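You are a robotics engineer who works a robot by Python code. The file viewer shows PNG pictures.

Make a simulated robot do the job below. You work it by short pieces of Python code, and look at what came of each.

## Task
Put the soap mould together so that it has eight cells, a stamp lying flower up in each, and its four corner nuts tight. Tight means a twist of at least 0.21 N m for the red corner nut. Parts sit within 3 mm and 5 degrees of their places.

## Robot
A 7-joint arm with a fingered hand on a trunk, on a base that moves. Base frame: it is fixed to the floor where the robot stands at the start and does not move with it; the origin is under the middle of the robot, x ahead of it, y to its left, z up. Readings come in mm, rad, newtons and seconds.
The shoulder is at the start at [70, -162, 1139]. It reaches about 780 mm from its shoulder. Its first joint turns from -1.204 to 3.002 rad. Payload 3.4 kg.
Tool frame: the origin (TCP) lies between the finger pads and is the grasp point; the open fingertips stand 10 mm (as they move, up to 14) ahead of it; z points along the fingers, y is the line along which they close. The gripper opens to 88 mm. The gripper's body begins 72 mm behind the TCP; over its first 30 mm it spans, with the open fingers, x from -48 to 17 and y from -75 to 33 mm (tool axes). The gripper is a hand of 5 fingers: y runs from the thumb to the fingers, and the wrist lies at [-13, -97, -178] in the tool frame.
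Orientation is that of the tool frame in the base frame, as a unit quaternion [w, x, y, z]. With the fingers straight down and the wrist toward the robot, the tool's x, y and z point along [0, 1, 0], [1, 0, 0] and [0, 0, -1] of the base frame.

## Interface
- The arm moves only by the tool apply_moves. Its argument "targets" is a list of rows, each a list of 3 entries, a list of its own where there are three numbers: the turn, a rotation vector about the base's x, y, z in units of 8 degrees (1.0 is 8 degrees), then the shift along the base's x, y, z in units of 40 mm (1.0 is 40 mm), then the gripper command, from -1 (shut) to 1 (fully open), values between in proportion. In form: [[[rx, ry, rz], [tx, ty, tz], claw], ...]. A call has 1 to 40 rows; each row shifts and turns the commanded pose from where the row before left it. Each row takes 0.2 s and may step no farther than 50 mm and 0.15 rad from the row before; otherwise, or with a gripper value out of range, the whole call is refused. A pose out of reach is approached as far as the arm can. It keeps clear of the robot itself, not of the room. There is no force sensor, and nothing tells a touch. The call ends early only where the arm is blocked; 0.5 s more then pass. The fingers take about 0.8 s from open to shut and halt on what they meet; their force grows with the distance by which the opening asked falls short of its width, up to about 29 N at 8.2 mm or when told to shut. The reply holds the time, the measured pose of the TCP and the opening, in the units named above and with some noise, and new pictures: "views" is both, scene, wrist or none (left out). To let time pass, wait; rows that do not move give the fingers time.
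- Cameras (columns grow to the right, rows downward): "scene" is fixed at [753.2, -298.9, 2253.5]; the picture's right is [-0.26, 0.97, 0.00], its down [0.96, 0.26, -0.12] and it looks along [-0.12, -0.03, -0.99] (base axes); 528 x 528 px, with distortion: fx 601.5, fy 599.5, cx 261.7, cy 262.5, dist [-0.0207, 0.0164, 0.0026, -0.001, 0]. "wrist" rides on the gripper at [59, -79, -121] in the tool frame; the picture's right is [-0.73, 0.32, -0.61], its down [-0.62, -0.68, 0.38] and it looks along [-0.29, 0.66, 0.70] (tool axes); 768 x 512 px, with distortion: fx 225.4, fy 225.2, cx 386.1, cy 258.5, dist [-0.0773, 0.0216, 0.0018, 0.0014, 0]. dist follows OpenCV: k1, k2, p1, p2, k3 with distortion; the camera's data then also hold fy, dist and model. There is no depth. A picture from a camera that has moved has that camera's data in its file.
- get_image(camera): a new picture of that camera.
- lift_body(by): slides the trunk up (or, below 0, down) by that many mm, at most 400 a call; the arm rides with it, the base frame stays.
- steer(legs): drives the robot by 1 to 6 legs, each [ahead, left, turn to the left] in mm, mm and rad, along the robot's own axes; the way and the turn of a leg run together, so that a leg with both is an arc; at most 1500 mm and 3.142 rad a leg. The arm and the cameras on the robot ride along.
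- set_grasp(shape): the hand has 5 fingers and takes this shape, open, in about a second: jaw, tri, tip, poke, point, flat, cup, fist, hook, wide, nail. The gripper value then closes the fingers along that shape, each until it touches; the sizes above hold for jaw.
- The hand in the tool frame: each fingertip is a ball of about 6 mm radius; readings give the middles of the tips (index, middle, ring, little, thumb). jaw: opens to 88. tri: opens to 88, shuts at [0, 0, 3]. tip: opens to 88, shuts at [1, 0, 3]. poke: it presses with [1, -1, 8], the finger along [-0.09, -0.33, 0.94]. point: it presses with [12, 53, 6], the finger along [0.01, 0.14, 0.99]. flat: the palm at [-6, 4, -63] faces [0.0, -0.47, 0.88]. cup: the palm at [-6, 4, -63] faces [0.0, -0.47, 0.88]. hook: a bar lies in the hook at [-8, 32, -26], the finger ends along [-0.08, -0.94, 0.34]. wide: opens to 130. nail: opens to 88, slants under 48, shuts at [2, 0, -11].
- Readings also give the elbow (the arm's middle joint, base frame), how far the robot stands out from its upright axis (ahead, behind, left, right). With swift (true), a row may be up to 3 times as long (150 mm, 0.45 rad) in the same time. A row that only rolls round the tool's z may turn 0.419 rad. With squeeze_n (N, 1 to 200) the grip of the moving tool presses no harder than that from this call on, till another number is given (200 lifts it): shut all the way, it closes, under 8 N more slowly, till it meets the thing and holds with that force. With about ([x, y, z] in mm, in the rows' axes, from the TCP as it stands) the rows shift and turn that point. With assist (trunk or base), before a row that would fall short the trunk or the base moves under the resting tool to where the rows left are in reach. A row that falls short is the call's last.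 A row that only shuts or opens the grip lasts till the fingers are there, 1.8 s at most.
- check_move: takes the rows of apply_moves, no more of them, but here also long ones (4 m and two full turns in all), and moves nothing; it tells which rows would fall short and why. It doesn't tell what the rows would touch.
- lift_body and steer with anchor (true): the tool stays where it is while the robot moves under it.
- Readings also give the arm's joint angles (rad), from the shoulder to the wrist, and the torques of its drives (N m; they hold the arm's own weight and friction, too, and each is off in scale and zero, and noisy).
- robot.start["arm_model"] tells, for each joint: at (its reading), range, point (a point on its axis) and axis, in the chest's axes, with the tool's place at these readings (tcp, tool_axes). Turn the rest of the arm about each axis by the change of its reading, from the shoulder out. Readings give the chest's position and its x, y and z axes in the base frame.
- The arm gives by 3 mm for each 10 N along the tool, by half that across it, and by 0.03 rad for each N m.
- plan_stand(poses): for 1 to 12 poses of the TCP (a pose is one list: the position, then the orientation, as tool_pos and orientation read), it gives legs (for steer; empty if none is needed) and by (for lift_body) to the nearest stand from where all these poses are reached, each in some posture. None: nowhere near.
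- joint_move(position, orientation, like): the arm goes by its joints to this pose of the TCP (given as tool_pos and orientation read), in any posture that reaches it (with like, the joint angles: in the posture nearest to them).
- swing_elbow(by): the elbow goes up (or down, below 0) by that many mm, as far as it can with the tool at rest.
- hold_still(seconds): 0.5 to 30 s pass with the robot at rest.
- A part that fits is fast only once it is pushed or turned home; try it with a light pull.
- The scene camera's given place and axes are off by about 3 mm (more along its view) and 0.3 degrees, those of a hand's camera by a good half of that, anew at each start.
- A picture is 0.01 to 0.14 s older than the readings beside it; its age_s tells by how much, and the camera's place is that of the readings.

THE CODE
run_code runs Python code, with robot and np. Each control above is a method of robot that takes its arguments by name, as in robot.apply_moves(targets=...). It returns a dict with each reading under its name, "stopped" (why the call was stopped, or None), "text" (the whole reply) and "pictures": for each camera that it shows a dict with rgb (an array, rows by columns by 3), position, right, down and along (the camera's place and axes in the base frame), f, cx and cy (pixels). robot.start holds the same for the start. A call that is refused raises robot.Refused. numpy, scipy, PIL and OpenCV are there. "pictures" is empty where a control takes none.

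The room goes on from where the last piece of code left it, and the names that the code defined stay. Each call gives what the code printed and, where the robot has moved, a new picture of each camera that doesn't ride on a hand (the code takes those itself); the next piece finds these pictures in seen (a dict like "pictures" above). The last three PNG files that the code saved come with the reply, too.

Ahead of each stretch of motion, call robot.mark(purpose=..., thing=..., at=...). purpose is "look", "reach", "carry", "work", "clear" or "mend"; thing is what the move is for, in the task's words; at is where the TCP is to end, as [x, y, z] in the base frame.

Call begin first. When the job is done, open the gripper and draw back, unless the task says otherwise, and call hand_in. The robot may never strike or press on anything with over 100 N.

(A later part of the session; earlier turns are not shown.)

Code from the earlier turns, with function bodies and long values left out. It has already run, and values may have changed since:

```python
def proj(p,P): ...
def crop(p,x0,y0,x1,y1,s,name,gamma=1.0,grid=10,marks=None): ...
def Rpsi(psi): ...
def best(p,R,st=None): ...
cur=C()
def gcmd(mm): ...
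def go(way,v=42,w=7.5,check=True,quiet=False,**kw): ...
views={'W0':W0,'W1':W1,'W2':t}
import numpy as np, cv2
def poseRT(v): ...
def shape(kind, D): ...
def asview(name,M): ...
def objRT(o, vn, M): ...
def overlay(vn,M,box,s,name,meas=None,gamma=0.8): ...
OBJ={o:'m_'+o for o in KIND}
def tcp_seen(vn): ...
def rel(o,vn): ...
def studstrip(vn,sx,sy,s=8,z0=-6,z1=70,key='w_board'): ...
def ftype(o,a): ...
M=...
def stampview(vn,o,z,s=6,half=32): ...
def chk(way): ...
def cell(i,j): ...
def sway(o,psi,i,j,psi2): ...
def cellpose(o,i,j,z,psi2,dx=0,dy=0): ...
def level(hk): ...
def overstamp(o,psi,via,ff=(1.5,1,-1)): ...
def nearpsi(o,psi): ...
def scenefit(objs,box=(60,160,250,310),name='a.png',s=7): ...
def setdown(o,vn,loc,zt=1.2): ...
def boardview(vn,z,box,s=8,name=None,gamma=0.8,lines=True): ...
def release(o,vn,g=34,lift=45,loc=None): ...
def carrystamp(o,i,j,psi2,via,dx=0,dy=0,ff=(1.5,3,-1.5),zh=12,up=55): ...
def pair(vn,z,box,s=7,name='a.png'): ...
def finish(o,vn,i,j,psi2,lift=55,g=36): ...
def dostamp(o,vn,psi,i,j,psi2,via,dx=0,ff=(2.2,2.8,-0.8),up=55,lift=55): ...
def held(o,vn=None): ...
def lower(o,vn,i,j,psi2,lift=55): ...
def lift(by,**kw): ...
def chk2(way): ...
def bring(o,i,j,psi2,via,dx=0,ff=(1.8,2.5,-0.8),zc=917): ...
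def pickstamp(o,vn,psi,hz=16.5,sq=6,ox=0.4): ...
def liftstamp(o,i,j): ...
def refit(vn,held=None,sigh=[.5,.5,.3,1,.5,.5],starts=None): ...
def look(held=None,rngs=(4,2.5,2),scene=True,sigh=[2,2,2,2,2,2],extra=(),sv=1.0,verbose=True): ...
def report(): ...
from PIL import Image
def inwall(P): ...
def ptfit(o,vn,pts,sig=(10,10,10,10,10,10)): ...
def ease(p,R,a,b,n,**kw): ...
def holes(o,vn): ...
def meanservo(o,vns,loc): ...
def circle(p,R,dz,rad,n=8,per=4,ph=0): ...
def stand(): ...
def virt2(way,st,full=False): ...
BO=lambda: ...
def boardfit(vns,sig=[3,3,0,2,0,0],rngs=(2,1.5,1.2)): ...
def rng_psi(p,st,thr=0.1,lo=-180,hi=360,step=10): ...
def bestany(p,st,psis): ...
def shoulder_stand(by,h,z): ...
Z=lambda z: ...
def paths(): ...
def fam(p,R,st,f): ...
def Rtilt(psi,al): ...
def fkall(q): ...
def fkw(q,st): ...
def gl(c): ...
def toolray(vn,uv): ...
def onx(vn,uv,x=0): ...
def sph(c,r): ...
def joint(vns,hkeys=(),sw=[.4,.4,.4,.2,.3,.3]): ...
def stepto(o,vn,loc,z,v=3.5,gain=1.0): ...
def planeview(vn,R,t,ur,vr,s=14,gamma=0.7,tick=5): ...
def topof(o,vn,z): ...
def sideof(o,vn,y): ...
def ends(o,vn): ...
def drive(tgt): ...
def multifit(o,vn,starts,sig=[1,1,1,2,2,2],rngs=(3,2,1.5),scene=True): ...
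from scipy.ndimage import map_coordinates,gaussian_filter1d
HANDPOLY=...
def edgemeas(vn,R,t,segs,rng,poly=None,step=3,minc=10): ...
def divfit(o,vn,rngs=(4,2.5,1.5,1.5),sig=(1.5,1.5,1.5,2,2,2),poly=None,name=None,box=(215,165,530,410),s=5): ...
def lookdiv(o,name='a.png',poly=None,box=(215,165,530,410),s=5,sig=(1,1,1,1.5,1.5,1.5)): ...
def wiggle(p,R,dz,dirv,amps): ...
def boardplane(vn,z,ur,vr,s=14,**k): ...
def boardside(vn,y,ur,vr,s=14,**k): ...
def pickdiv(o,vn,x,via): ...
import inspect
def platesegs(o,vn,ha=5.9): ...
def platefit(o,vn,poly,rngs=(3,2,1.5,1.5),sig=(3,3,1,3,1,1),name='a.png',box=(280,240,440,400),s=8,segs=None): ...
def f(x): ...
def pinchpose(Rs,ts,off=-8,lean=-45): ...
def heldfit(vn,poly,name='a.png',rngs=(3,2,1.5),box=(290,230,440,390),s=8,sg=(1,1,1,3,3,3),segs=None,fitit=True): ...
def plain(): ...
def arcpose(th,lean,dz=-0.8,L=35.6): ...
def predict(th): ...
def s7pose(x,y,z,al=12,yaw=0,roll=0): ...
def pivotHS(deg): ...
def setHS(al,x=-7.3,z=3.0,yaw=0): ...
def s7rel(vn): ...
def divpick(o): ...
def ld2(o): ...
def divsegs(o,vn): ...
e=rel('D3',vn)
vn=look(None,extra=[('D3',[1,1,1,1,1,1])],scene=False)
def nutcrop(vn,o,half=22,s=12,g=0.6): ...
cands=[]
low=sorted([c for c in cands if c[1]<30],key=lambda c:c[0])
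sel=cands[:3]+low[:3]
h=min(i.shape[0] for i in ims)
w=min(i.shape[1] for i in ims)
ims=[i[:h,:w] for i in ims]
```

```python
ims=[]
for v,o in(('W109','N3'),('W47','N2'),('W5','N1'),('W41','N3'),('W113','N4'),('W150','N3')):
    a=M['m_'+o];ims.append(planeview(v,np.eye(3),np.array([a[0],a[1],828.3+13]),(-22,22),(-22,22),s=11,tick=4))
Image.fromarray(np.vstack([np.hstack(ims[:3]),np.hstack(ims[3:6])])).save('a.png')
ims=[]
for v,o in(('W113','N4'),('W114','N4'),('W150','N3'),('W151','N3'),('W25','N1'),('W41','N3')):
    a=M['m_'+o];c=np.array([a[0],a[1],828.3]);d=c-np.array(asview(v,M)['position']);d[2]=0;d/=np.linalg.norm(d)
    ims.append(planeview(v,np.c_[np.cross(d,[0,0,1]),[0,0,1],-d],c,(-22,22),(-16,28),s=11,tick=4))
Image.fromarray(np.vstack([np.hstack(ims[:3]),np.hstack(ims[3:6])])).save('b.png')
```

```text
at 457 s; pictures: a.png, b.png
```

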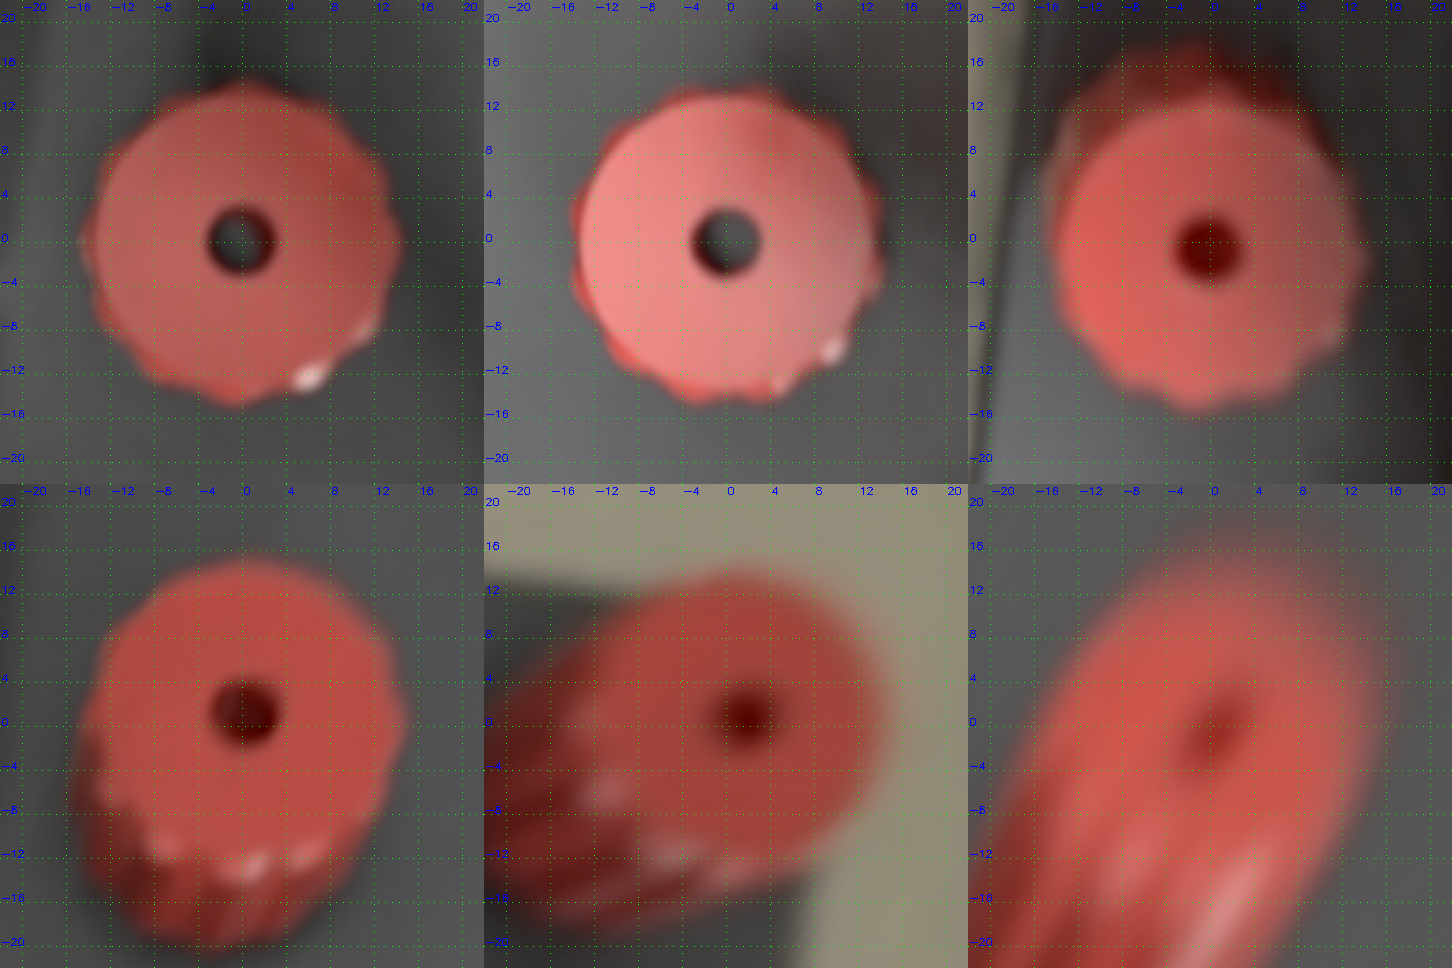

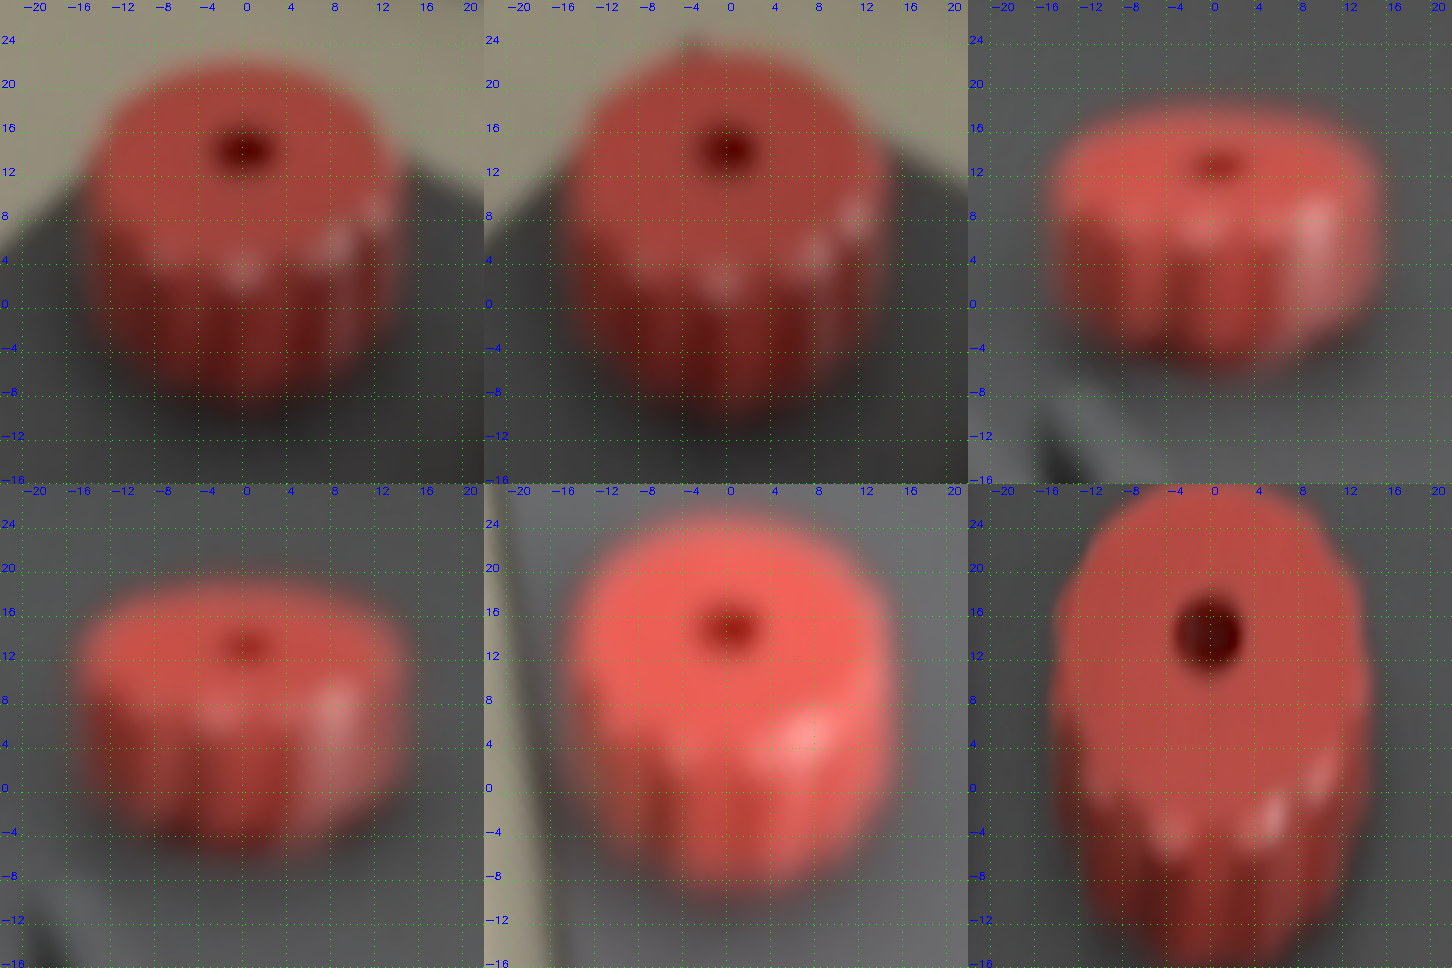

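```python
Rb,tb=poseRT(M[OBJ['board']])
studs={n:tb+Rb@np.array([sx*128.1,sy*67.9,0]) for n,(sx,sy) in dict(NL=(-1,-1),FL=(-1,1),NR=(1,-1),FR=(1,1)).items()};print({k:v.round(1) for k,v in studs.items()})
st=stand();print(st)
for n,s in studs.items():
    print(n)
    for ps_ in range(150,-181,-30):
        p=np.array([s[0],s[1],905.]);m,q=fam(p,Rpsi(ps_),st,'R');m2,q2=best(p,Rpsi(ps_),st)
        print('   ',ps_,round(m,2),None if q is None else q.round(2),round(m2,2))
print(robot.start['arm_model'])
```

```text
{'NL': array([ 543.5, -487.1,  839.8]), 'FL': array([ 677. , -511.8,  839.8]), 'NR': array([ 497. , -739.1,  839.8]), 'FR': array([ 630.5, -763.7,  839.8])}
(168.6, -265.5, np.float64(25.43932610380855), 1210.5)
NL
    150 0.07 [ 0.64  1.63 -1.16  1.88  2.08 -1.35 -2.12] 0.48
    120 0.4 [ 0.72  1.76 -1.36  1.92  2.28 -1.01 -1.91] 0.6
    90 0.48 [ 1.3   1.91 -1.89  2.03  2.16 -0.79 -1.47] 0.48
    60 0.31 [ 1.1   2.01 -1.84  2.2   1.93 -0.34 -0.88] 0.31
    30 0.13 [ 0.68  2.   -1.66  2.39 -0.12 -0.34  1.59] 0.13
    0 -1 None -1
    -30 -1 None -1
    -60 -1 None -1
    -90 -1 None 0.11
    -120 -1 None 0.26
    -150 -1 None 0.3
    -180 -1 None 0.37
FL
    150 -1 None -1
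    120 0.1 [ 1.79  1.36 -2.37  1.22  2.48 -1.32 -2.13] 0.11
    90 0.38 [ 1.21  1.57 -1.68  1.43  2.38 -1.03 -1.65] 0.52
    60 0.68 [ 1.39  1.71 -1.88  1.68  2.18 -0.64 -1.07] 0.83
    30 0.6 [ 1.39  1.79 -1.9   1.91  1.32 -0.44  0.16] 0.6
    0 0.43 [ 0.67  1.75 -1.31  2.08  0.55 -0.67  1.45] 0.43
    -30 0.23 [ 0.68  1.63 -1.22  2.14  0.59 -1.18  1.86] 0.38
    -60 -1 None 0.32
    -90 -1 None 0.28
    -120 -1 None 0.34
    -150 -1 None 0.27
    -180 -1 None 0.06
NR
    150 -1 None 0.15
    120 -1 None 0.02
    90 0.1 [ 0.62  1.85 -1.9   1.1  -0.04  1.31  0.47] 0.1
    60 0.37 [ 0.95  2.02 -2.08  1.28 -0.    1.05  0.84] 0.37
    30 0.5 [ 0.66  2.07 -2.06  1.53  0.61  0.74  0.76] 0.56
    0 0.42 [ 0.62  2.14 -2.04  1.78  1.28  0.44  0.52] 0.54
    -30 0.32 [ 0.86  2.24 -2.03  1.99 -0.2  -0.32  2.34] 0.5
    -60 0.42 [ 0.62  2.15 -1.84  2.09  0.28 -0.67  2.5 ] 0.42
    -90 0.42 [ 0.68  2.08 -1.71  2.06  0.8  -0.99  2.53] 0.45
    -120 0.2 [ 0.69  1.98 -1.6   1.91  1.22 -1.22  2.69] 0.6
    -150 0.04 [ 0.7   1.9  -1.54  1.68  1.58 -1.37  2.86] 0.57
    -180 -1 None 0.41
FR
    150 -1 None -1
    120 -1 None -1
    90 -1 None -1
    60 -1 None -1
    30 0.59 [ 0.97  1.81 -1.94  1.03  0.03  0.82  1.4 ] 0.59
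    0 0.65 [ 0.6   1.92 -1.71  1.38  0.46  0.31  1.48] 0.65
    -30 0.61 [ 0.61  1.96 -1.63  1.6   0.63 -0.21  1.72] 0.61
    -60 0.66 [ 0.77  1.91 -1.6   1.66  0.86 -0.73  1.87] 0.66
    -90 0.3 [ 0.71  1.79 -1.43  1.56  1.07 -1.11  2.13] 0.68
    -120 -1 None 0.62
    -150 -1 None 0.29
    -180 -1 None -1
{'at': [2.41152, 0.18466, -1.70484, 1.94587, 1.71531, -1.40988, 1.73678], 'range': [[-1.15192, 2.96706], [-0.40143, 2.56563], [-2.56563, 2.56563], [0.03491, 2.51327], [-2.86234, 2.86234], [-1.41372, 1.41372], [-3.00197, 3.00197]], 'point': [[69.4, -94.2, 0.1], [69.4, -160.8, 0.2], [130.1, -177.7, 68.1], [278.1, -189.6, 227.9], [294.9, -102.9, 229.0], [288.8, 69.9, 188.9], [321.9, 70.0, 145.0]], 'axis': [[0.0, -1.0, 0.0008], [0.7455, -0.0005, -0.6665], [0.6552, -0.1831, 0.733], [-0.7225, 0.1318, 0.6787], [-0.0345, 0.9735, -0.2259], [0.7874, 0.1657, 0.5937], [0.602, 0.0006, -0.7985]], 'slides': [False, False, False, False, False, False, False], 'tcp': [385.7, 82.6, 11.1], 'tool_axes': [[-0.0008, 1.0, 0.0001], [1.0, 0.0008, 0.0002], [0.0002, 0.0001, -1.0]]}
at 457 s; pictures: none, as the robot has not moved
```

```python
for o in('N1','N2','N3'):
    a=M['m_'+o];print(o)
    for ps_ in range(150,-61,-30):
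        p=np.array([a[0],a[1],840.]);m,q=fam(p,Rpsi(ps_),st,'R');print('   ',ps_,round(m,2),None if q is None else q.round(2))
def P(s,z): return np.array([s[0],s[1],z],float)
a=M['m_N1']
for pk in(60,80,100):
  for hi,lo in((80,-100),(70,-120),(60,-90)):
    print(pk,hi,lo,chk2([(P(a,900),pk),(P(a,840),pk),(P(a,900),pk),(P(studs['NL'],945),(pk+hi)/2),(P(studs['NR'],940),hi),(P(studs['NR'],911),hi),(P(studs['NR'],905),lo),(P(studs['NR'],905),hi)])[:230])
```

```text
N1
    150 0.53 [ 1.38  0.81 -2.01  1.78  2.06 -0.88 -1.55]
    120 0.56 [ 1.32  0.96 -1.98  1.96  1.75 -0.58 -0.93]
    90 0.37 [ 1.43  0.99 -2.19  2.14  0.72 -0.4   0.46]
    60 0.22 [ 1.45  0.91 -2.31  2.29  0.11 -0.81  1.48]
    30 0.11 [ 1.49  0.68 -2.42  2.35  0.16 -1.3   2.11]
    0 -1 None
    -30 -1 None
    -60 0.06 [ 1.69  0.09 -2.5   1.99  1.45 -1.31 -2.92]
N2
    150 0.33 [ 1.49  0.92 -2.17  1.47  2.34 -1.08 -2.04]
    120 0.58 [ 1.32  1.11 -1.92  1.63  2.2  -0.83 -1.56]
    90 0.67 [ 1.17  1.25 -1.78  1.84  1.81 -0.51 -0.85]
    60 0.47 [ 1.33  1.28 -2.04  2.04  0.66 -0.41  0.68]
    30 0.33 [ 1.35  1.21 -2.12  2.18  0.22 -0.85  1.56]
    0 0.15 [ 1.53  0.96 -2.37  2.22  0.32 -1.27  2.2 ]
    -30 0.02 [ 1.67  0.65 -2.55  2.14  0.74 -1.37  2.79]
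    -60 -1 None
N3
    150 -1 None
    120 -1 None
    90 -1 None
    60 0.58 [ 1.25  0.4  -1.7   0.62  1.99 -0.61 -0.63]
    30 0.8 [ 1.27  0.46 -1.75  0.93  1.09 -0.61  0.72]
    0 0.55 [ 1.38  0.32 -2.01  0.9   0.99 -0.84  1.47]
    -30 0.35 [ 1.35  0.04 -2.22  0.46  1.34 -1.05  1.7 ]
    -60 -1 None
60 80 -100 every row is in reach
60 70 -120 every row is in reach
60 60 -90 every row is in reach
80 80 -100 every row is in reach
80 70 -120 every row is in reach
80 60 -90 every row is in reach
100 80 -100 every row is in reach
100 70 -120 every row is in reach
100 60 -90 every row is in reach
at 457 s; pictures: scene
```

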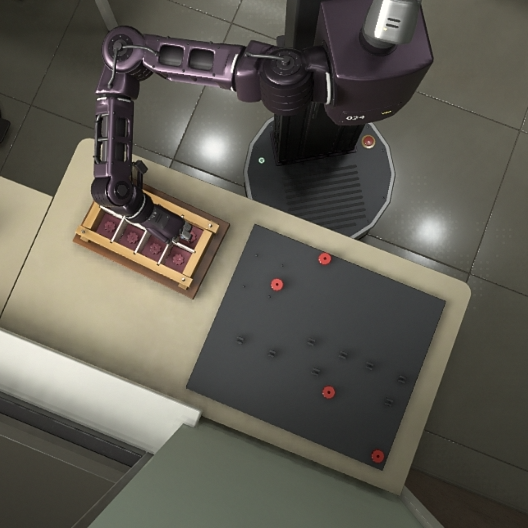

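```python
a=M['m_N1'];robot.mark(purpose='reach',thing='corner nut',at=[float(a[0]),float(a[1]),840.])
ff=np.array([-1.5,1,0])
r=go([((565,-400,945),86,gcmd(42)),(P(a,900)+[0,-20,0]+ff,95),(P(a,866)+ff,95,None,20)],v=42)
def hole(vn,c,zt,name='a.png',s=20,half=20,show=True):
    # dark centroid in the plane z=zt round world point c
    V=asview(vn,M);c=np.array([c[0],c[1],zt],float)
    for it,rad in enumerate((6.5,5,4.5,4.5)):
        g=np.arange(-rad,rad+.01,0.2);X,Y=np.meshgrid(g,g);uv=proj(V,c+np.c_[X.ravel(),Y.ravel(),0*X.ravel()])
        I=(map_coordinates(V['rgb'][...,0].astype(float),uv[:,::-1].T,order=1).reshape(X.shape)/255)**2;rr=np.hypot(X,Y)
        ring=np.median(I[(rr>rad-0.8)&(rr<=rad)]);w=np.clip(ring*0.8-I,0,ring*0.5)*(rr<=rad);c=c+[(w*X).sum()/w.sum(),(w*Y).sum()/w.sum(),0]
    if name: Image.fromarray(planeview(vn,np.eye(3),c,(-half,half),(-half,half),s=s,tick=4,gamma=0.9)).save(name)
    return c
vn=look(None,scene=False)
c=hole(vn,a,828.3+13.8);ps,Rs=tcp_seen(vn);print(c,ps,cur.p)
crop(views[vn],280,220,460,400,7,'b.png',0.9)
```

```text
t 460.3 pos [541.6, -212.6, 865.2] d [ 2.8 -1.7 -0.8] psi 95.0 dR [0.2 0.  0. ] gap 41.0 stopped None
   q [1.424, 1.052, -2.068, 2.183, 1.061, -0.473, 0.079] tq [7.42, 1.89, 3.66, 0.97, 0.08, 0.6, 0.0]
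W187 {'W187': (20, 0.29)} {'W187': 0} [15]
   v_W187 [-1.49  0.04 -0.5   0.01  0.04 -0.04] [0.37 0.49 0.76 0.15 0.15 0.13]
[ 540.51631219 -211.62688528  842.1       ] [ 541.11783666 -212.66016996  865.58699832] [ 538.79369633 -210.94687576  866.        ]
at 460 s; pictures: scene, a.png, b.png
```

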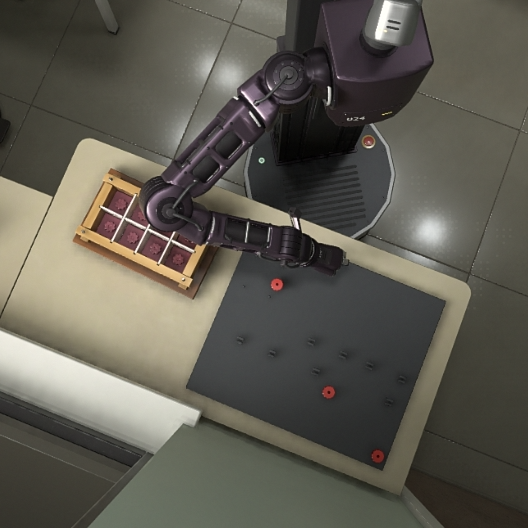

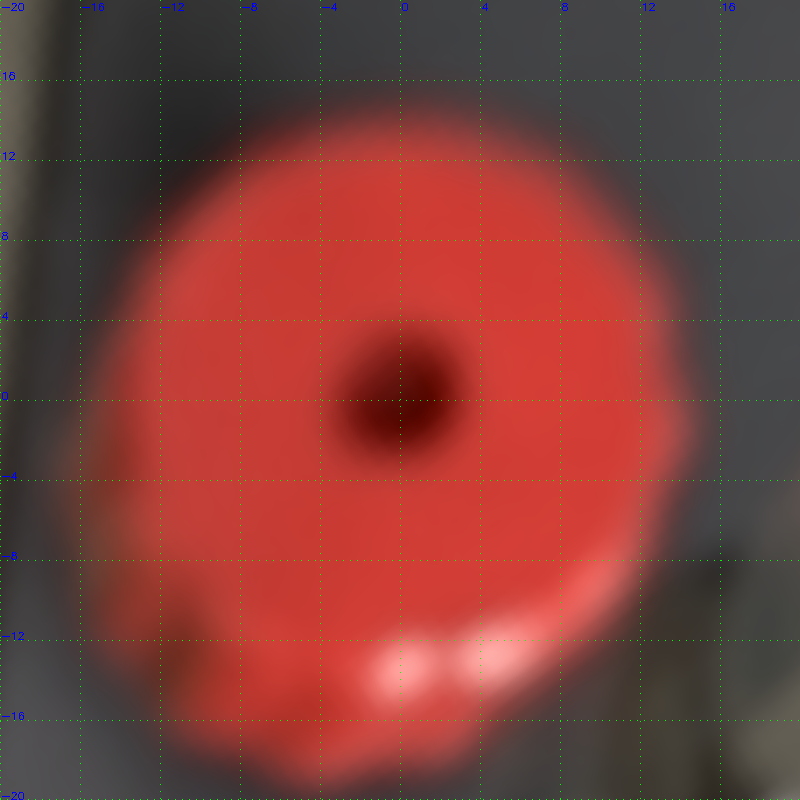

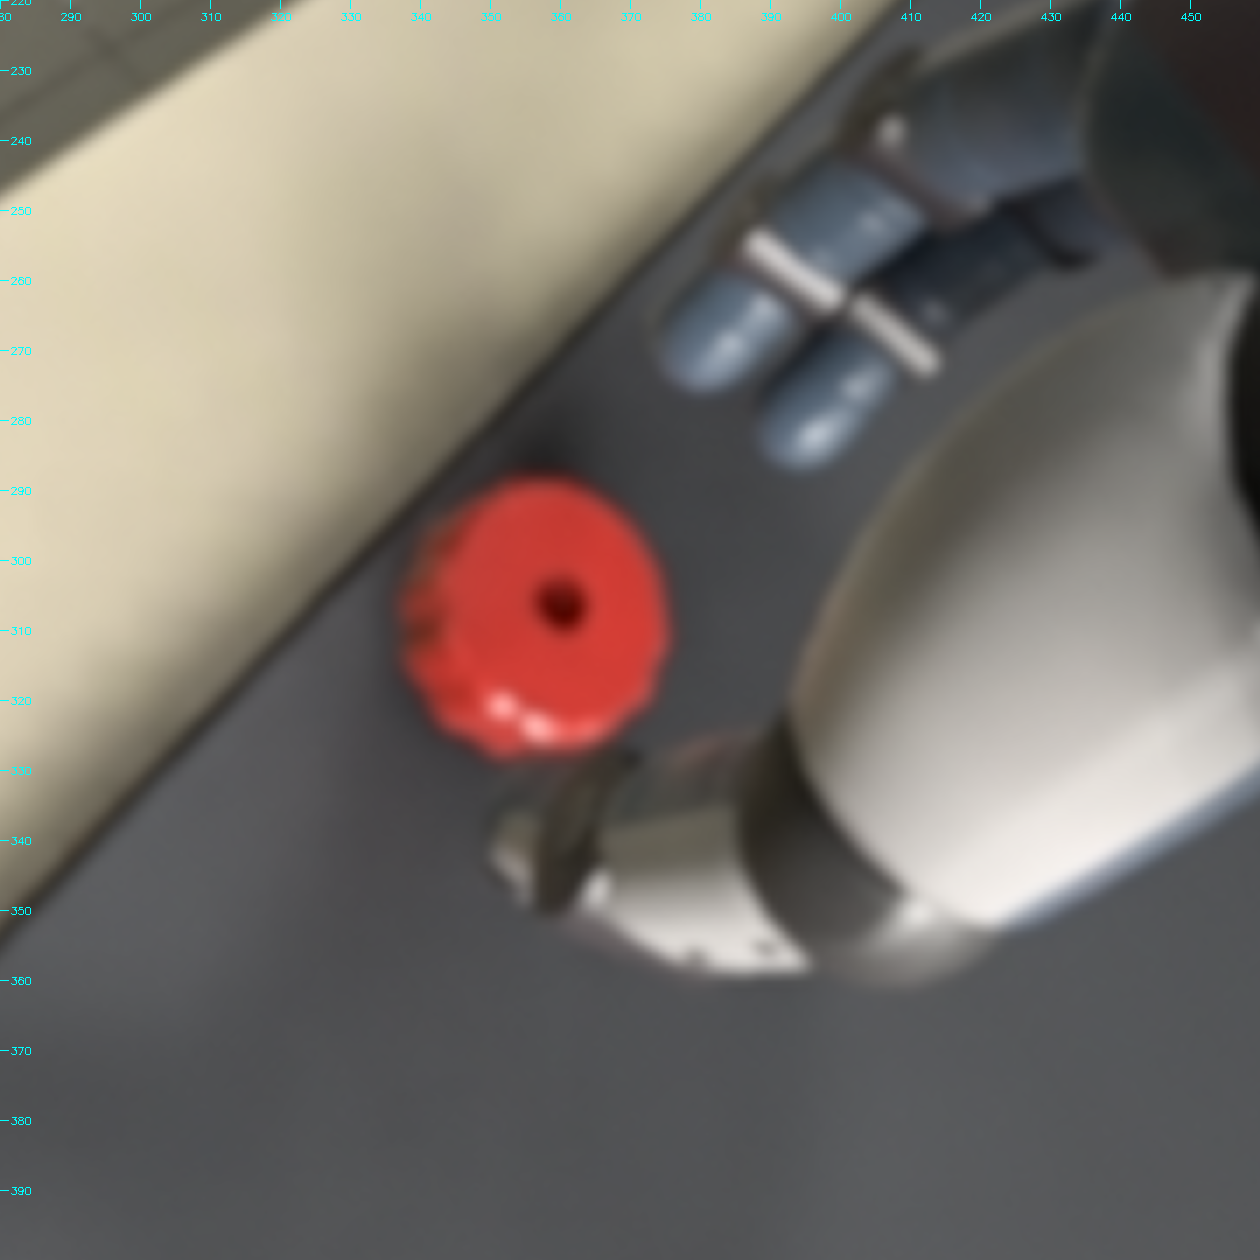

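```python
pT=np.array([c[0],c[1],839.6])-Rs@np.array([-0.2,0.4,0]);p=pT+cur.p-ps
r=go([(p+Z(8),cur.R,None,18),(p,cur.R,gcmd(36),8)]);print(r['fingertips'])
v0=look(None,scene=False,verbose=False);c0=hole(v0,c,842.1,name=None);ps0,Rs0=tcp_seen(v0);print('before',Rs0.T@(c0-ps0),ps0)
r=go([(cur.p,cur.R,-1)],squeeze_n=12);print(r['fingertips'])
vn=look(None,scene=False,verbose=False);c1_=hole(vn,c,842.1);ps,Rs=tcp_seen(vn);print('after',Rs.T@(c1_-ps),ps)
crop(views[vn],320,240,430,360,11,'b.png',0.9)
```

```text
t 461.3 pos [541.1, -213.0, 839.9] d [ 3.1 -2.7 -0.1] psi 95.0 dR [0.2 0.1 0. ] gap 35.7 stopped None
   q [1.34, 1.025, -2.058, 2.128, 0.988, -0.433, 0.099] tq [8.03, 2.27, 3.67, 1.07, 0.02, 0.48, 0.04]
[[7.0, 22.0, 3.5], [-7.3, 23.0, 3.6], [-20.9, -5.6, -46.1], [-30.9, -6.9, -51.8], [-0.2, -23.8, 2.7]]
before [-0.79624189  1.00766426 -2.53465986] [ 539.74870244 -212.65517882  839.56064802]
t 462.5 pos [541.4, -213.2, 840.0] d [ 3.4 -2.9 -0. ] psi 95.0 dR [0.2 0.  0. ] gap 23.3 stopped None
   q [1.34, 1.025, -2.058, 2.128, 0.988, -0.435, 0.099] tq [7.29, 1.89, 3.63, 0.93, 0.06, 0.6, 0.03]
[[8.5, 17.6, 2.5], [-6.8, 17.1, 3.0], [-21.1, -5.8, -49.0], [-30.6, -7.2, -53.5], [1.1, -17.7, 2.3]]
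after [-0.7584261   0.12395836 -2.01848547] [ 539.5674025  -211.9978243   840.07940282]
at 462 s; pictures: scene, a.png, b.png
```

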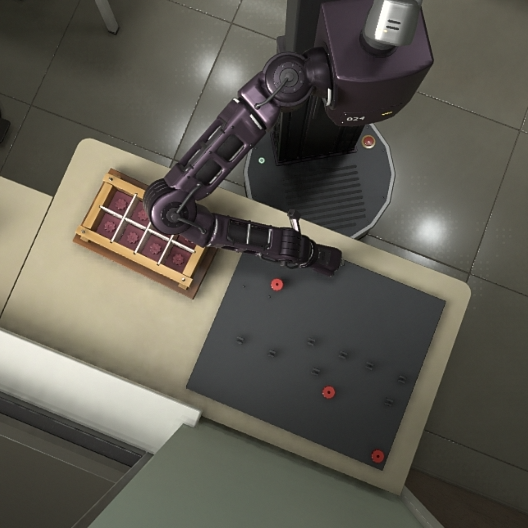

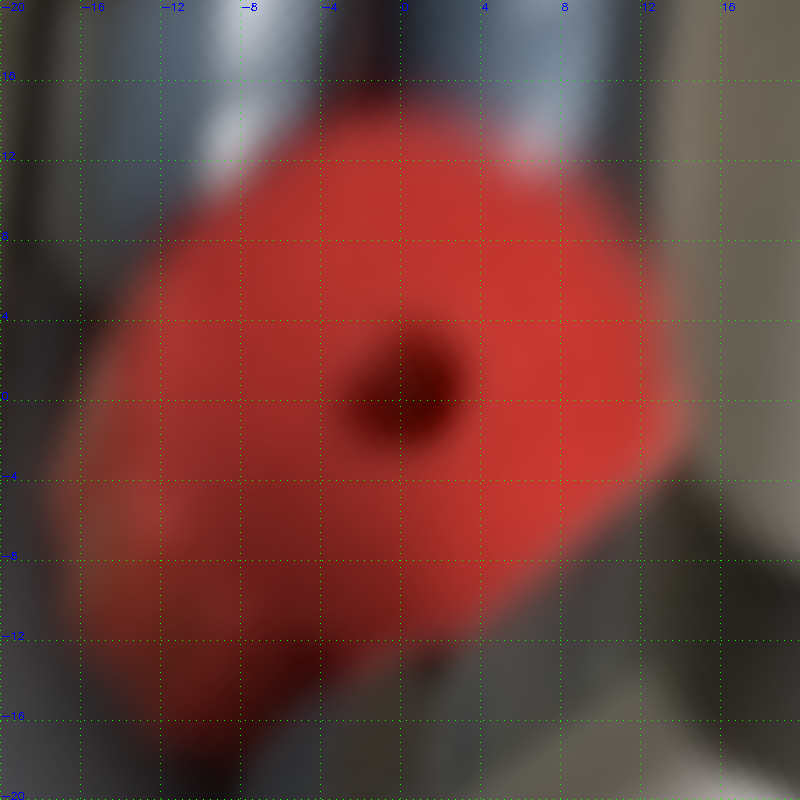

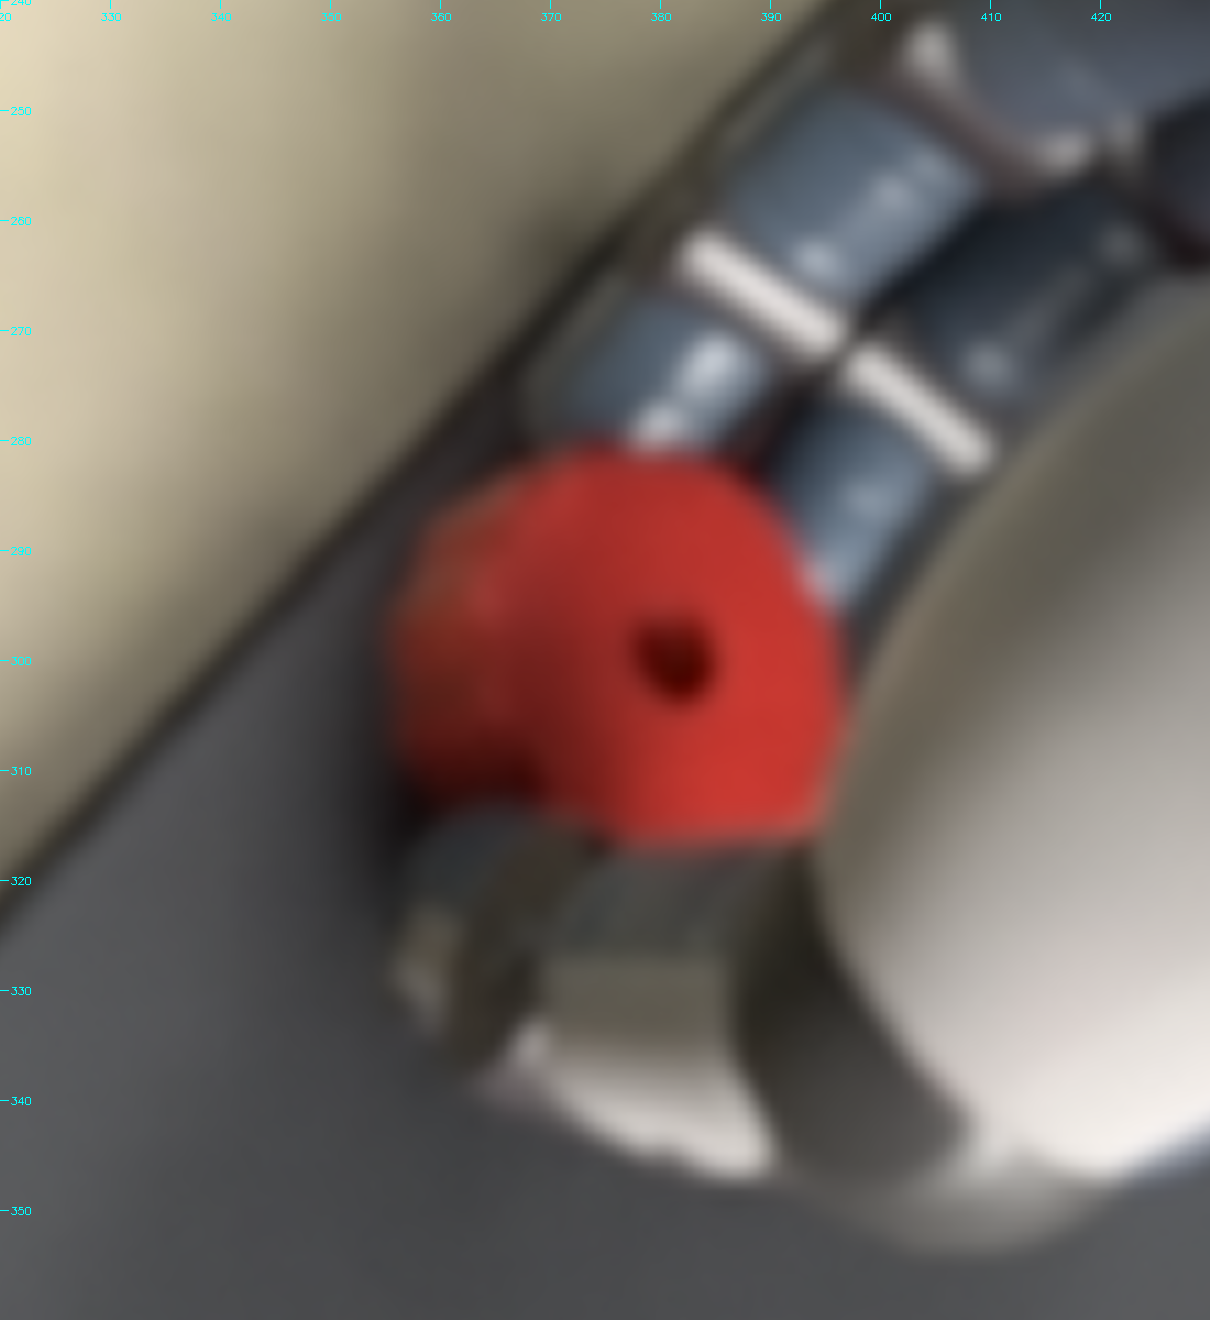

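```python
OBJ.pop('N1');s=studs['NR'];HN=np.array([-0.8,0.1,-2.2])
robot.mark(purpose='carry',thing='corner nut',at=[float(s[0]),float(s[1]),911.])
r=go([(cur.p+Z(10),cur.R,None,10),(cur.p+[0,-40,70],92,None,28),((530,-430,945),84),(P(s,945)+[8,45,0],70),(P(s,932)+[-1.5,1,0],68,None,20)],v=38)
print(r['fingertips'])
vn=look(None,scene=False)
def inhand(vn,name='b.png'):
    ps,Rs=tcp_seen(vn);g=ps+Rs@HN;c=hole(vn,g,g[2],name=name);h=Rs.T@(c-ps);return h
print(inhand(vn));crop(views[vn],300,240,430,370,10,'a.png',0.9)
Image.fromarray(np.hstack([studstrip(v,1,-1,key='w_board2',z0=35) for v in(vn,'W139','W140','W142')])).save('c.png')
```

```text
t 467.4 pos [497.7, -738.4, 931.8] d [ 2.2 -0.3 -0.2] psi 68.0 dR [ 0.1  0.1 -0. ] gap 21.5 stopped None
   q [1.522, 2.182, -1.96, 1.274, 2.395, -1.325, -1.911] tq [-5.12, 1.07, 4.24, -1.09, 0.46, 0.01, 0.06]
[[7.8, 14.4, 2.2], [-8.0, 16.1, 3.0], [-20.4, -5.9, -53.2], [-30.0, -7.7, -57.9], [0.3, -17.9, 1.8]]
W190 {'W190': (190, 0.16)} {'W190': 0} [147]
   v_W190 [ 0.   -0.75  0.2   0.08  0.04 -0.12] [0.18 0.23 0.4  0.08 0.11 0.07]
[-0.76461153  0.91959082 -2.19794522]
Traceback (most recent call last):
  File "code246", line 9, in <module>
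    Image.fromarray(np.hstack([studstrip(v,1,-1,key='w_board2',z0=35) for v in(vn,'W139','W140','W142')])).save('c.png')
                               ~~~~~~~~~^^^^^^^^^^^^^^^^^^^^^^^^^^^^^
  File "code25", line 14, in studstrip
    for zz in(0,45,60): o[int((z1-zz)*s/1.3),::6]=(0,255,255)
                        ~^^^^^^^^^^^^^^^^^^^^^^^^
IndexError: index 430 is out of bounds for axis 0 with size 216
at 467 s; pictures: scene, b.png, a.png
```

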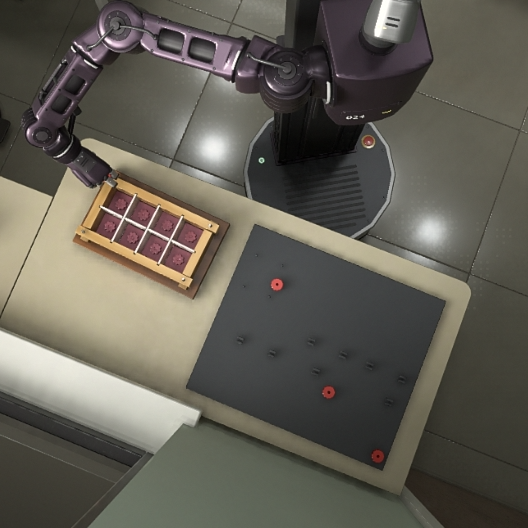

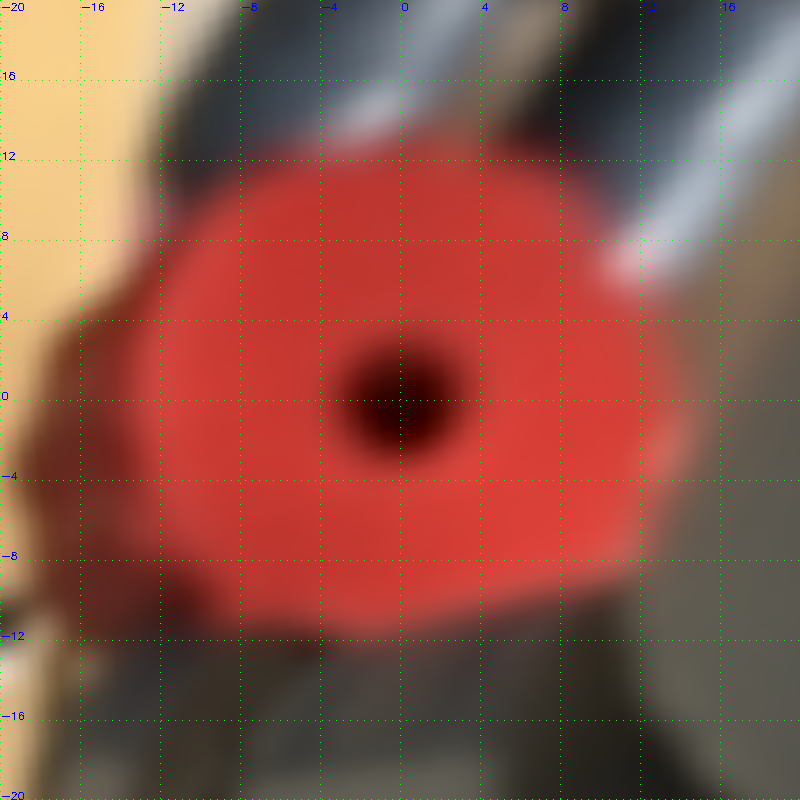

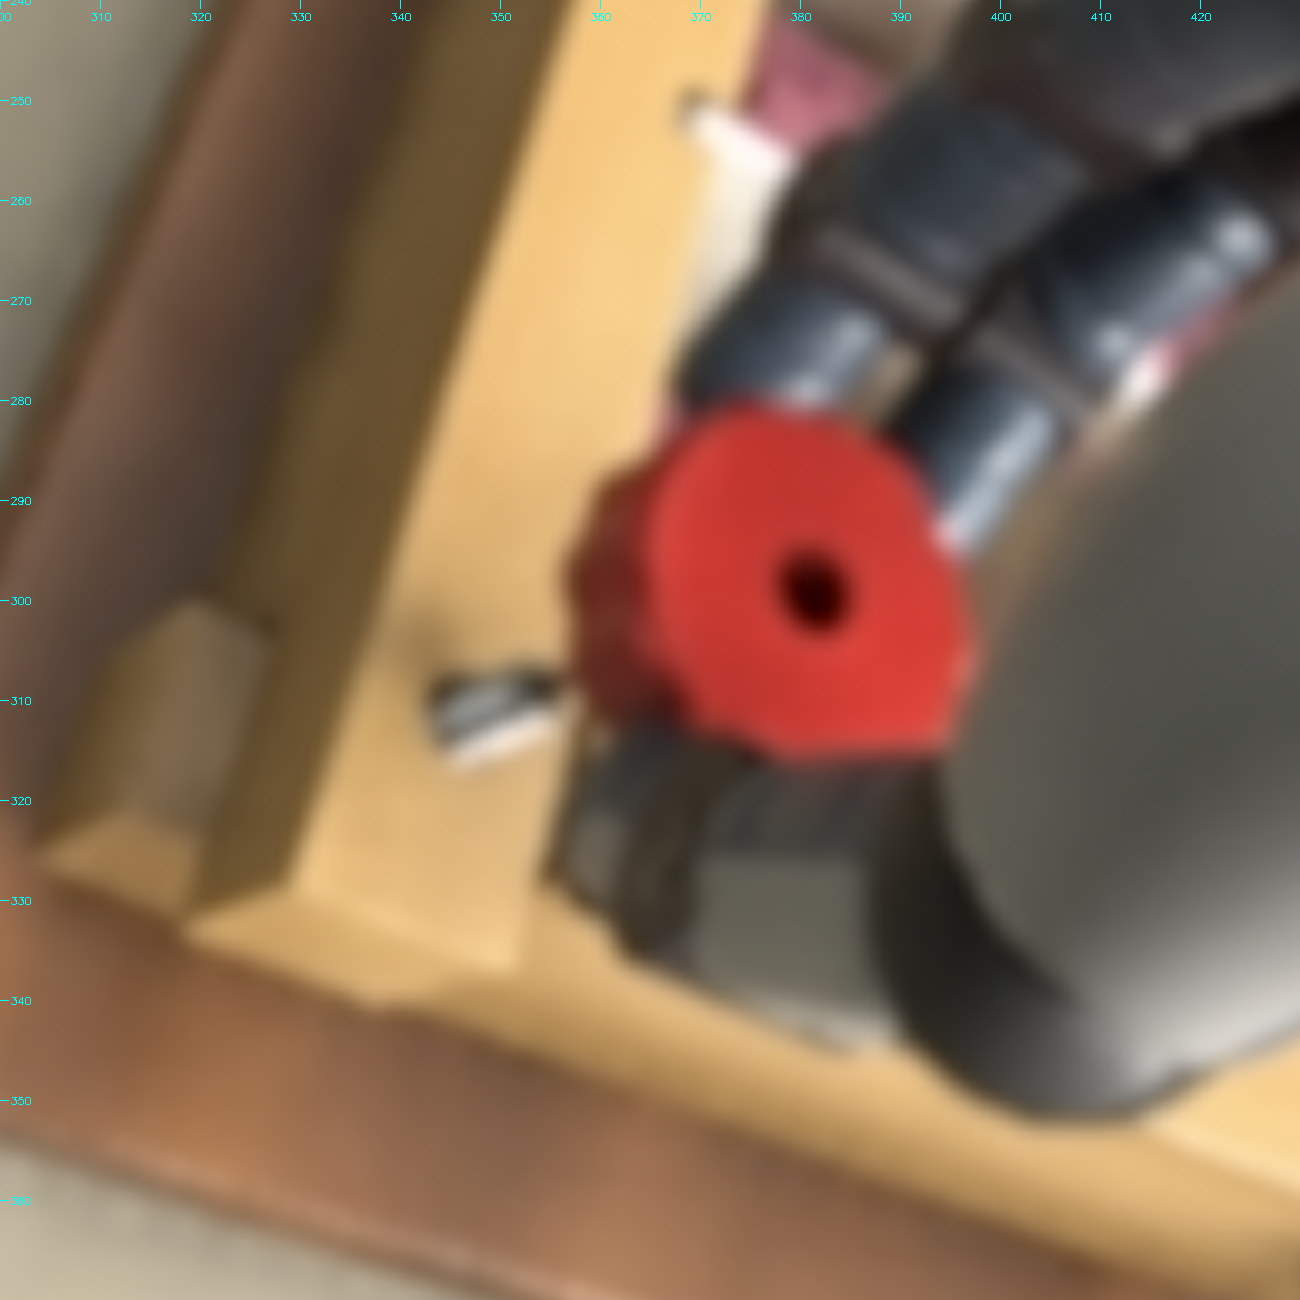

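```python
def studview(vs,sx,sy,zs=(48.3,60),name='a.png',half=8,s=22):
    rows=[]
    for z in zs:
        row=[]
        for v in vs:
            Rb_,tb_=objRT('board',v,M);im=planeview(v,Rb_,tb_+Rb_@np.array([sx*128.1,sy*67.9,z]),(-half,half),(-half,half),s=s,tick=2,gamma=0.9)
            cv2.putText(im,'%s z%.1f'%(v,z),(20,im.shape[0]-8),0,0.5,(255,0,0),1);row.append(im)
        rows.append(np.hstack(row))
    Image.fromarray(np.vstack(rows)).save(name)
studview([vn,'W139','W140','W141'],1,-1,zs=(48.3,58,60))
for v in[vn,'W139','W140','W141']:
    Rb_,tb_=objRT('board',v,M);print(v,(Rb_.T@(np.array(asview(v,M)['position'])-tb_)-[128.1,-67.9,60]).round(0))
```

```text
W190 [ 68. -73. 154.]
W139 [ 23. -25. 104.]
W140 [ 22. -24.  90.]
W141 [ 22. -24.  88.]
at 467 s; pictures: a.png
```

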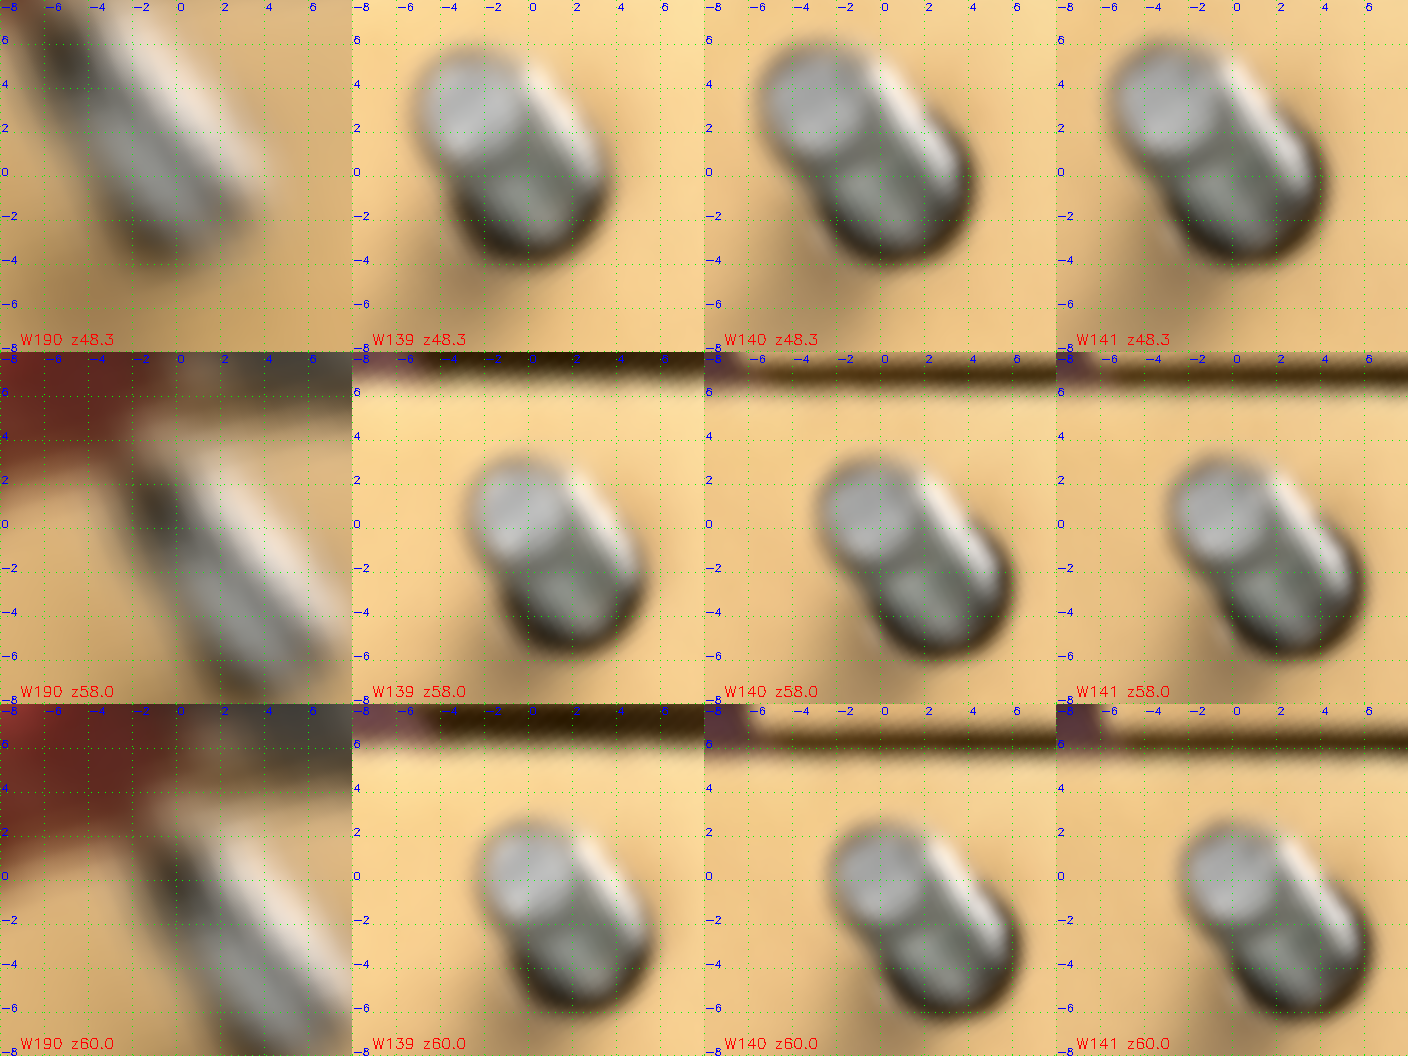

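```python
HN=np.array([-0.7,0.8,-2.4]);SXY=dict(NL=(-1,-1),FL=(-1,1),NR=(1,-1),FR=(1,1))
def nutrel(vn,n):
    ps,Rs=tcp_seen(vn);Rb_,tb_=objRT('board',vn,M);sx,sy=SXY[n];b=ps+Rs@(HN+[0,0,13.8])
    e=Rb_.T@(b-tb_)-[sx*128.1,sy*67.9,0];tl=np.degrees((Rb_.T@Rs[:,2])[:2]);print('   nut bottom rel',e.round(2),'tilt',tl.round(2));return e
def nutgo(vn,n,z):
    e=nutrel(vn,n);Rb_,tb_=objRT('board',vn,M);return cur.p+Rb_@(np.array([0,0,z])-e)
p=nutgo(vn,'NR',62.0)
r=go([(p+Z(6),cur.R,None,8),(p,cur.R,None,6)])
vn=look(None,scene=False);nutrel(vn,'NR');print(inhand(vn));crop(views[vn],300,240,430,370,10,'a.png',0.9)
```

```text
nut bottom rel [ 0.74  1.34 81.1 ] tilt [-0.14  0.06]
t 468.5 pos [495.4, -739.1, 913.1] d [ 1.1 -2.   0.2] psi 68.0 dR [ 0.1  0.1 -0. ] gap 21.5 stopped None
   q [1.573, 2.169, -2.035, 1.25, 2.395, -1.3, -1.943] tq [-4.3, 0.03, 3.87, -1.47, 0.53, -0.09, 0.01]
W191 {'W191': (254, 0.27)} {'W191': 0} [186, 186]
   v_W191 [ 0.34  0.44  0.4  -0.03  0.05 -0.09] [0.15 0.18 0.31 0.08 0.1  0.06]
   nut bottom rel [-0.81  0.14 61.84] tilt [-0.21 -0.05]
[-0.68128201  0.74770052 -2.40015292]
at 469 s; pictures: scene, b.png, a.png
```

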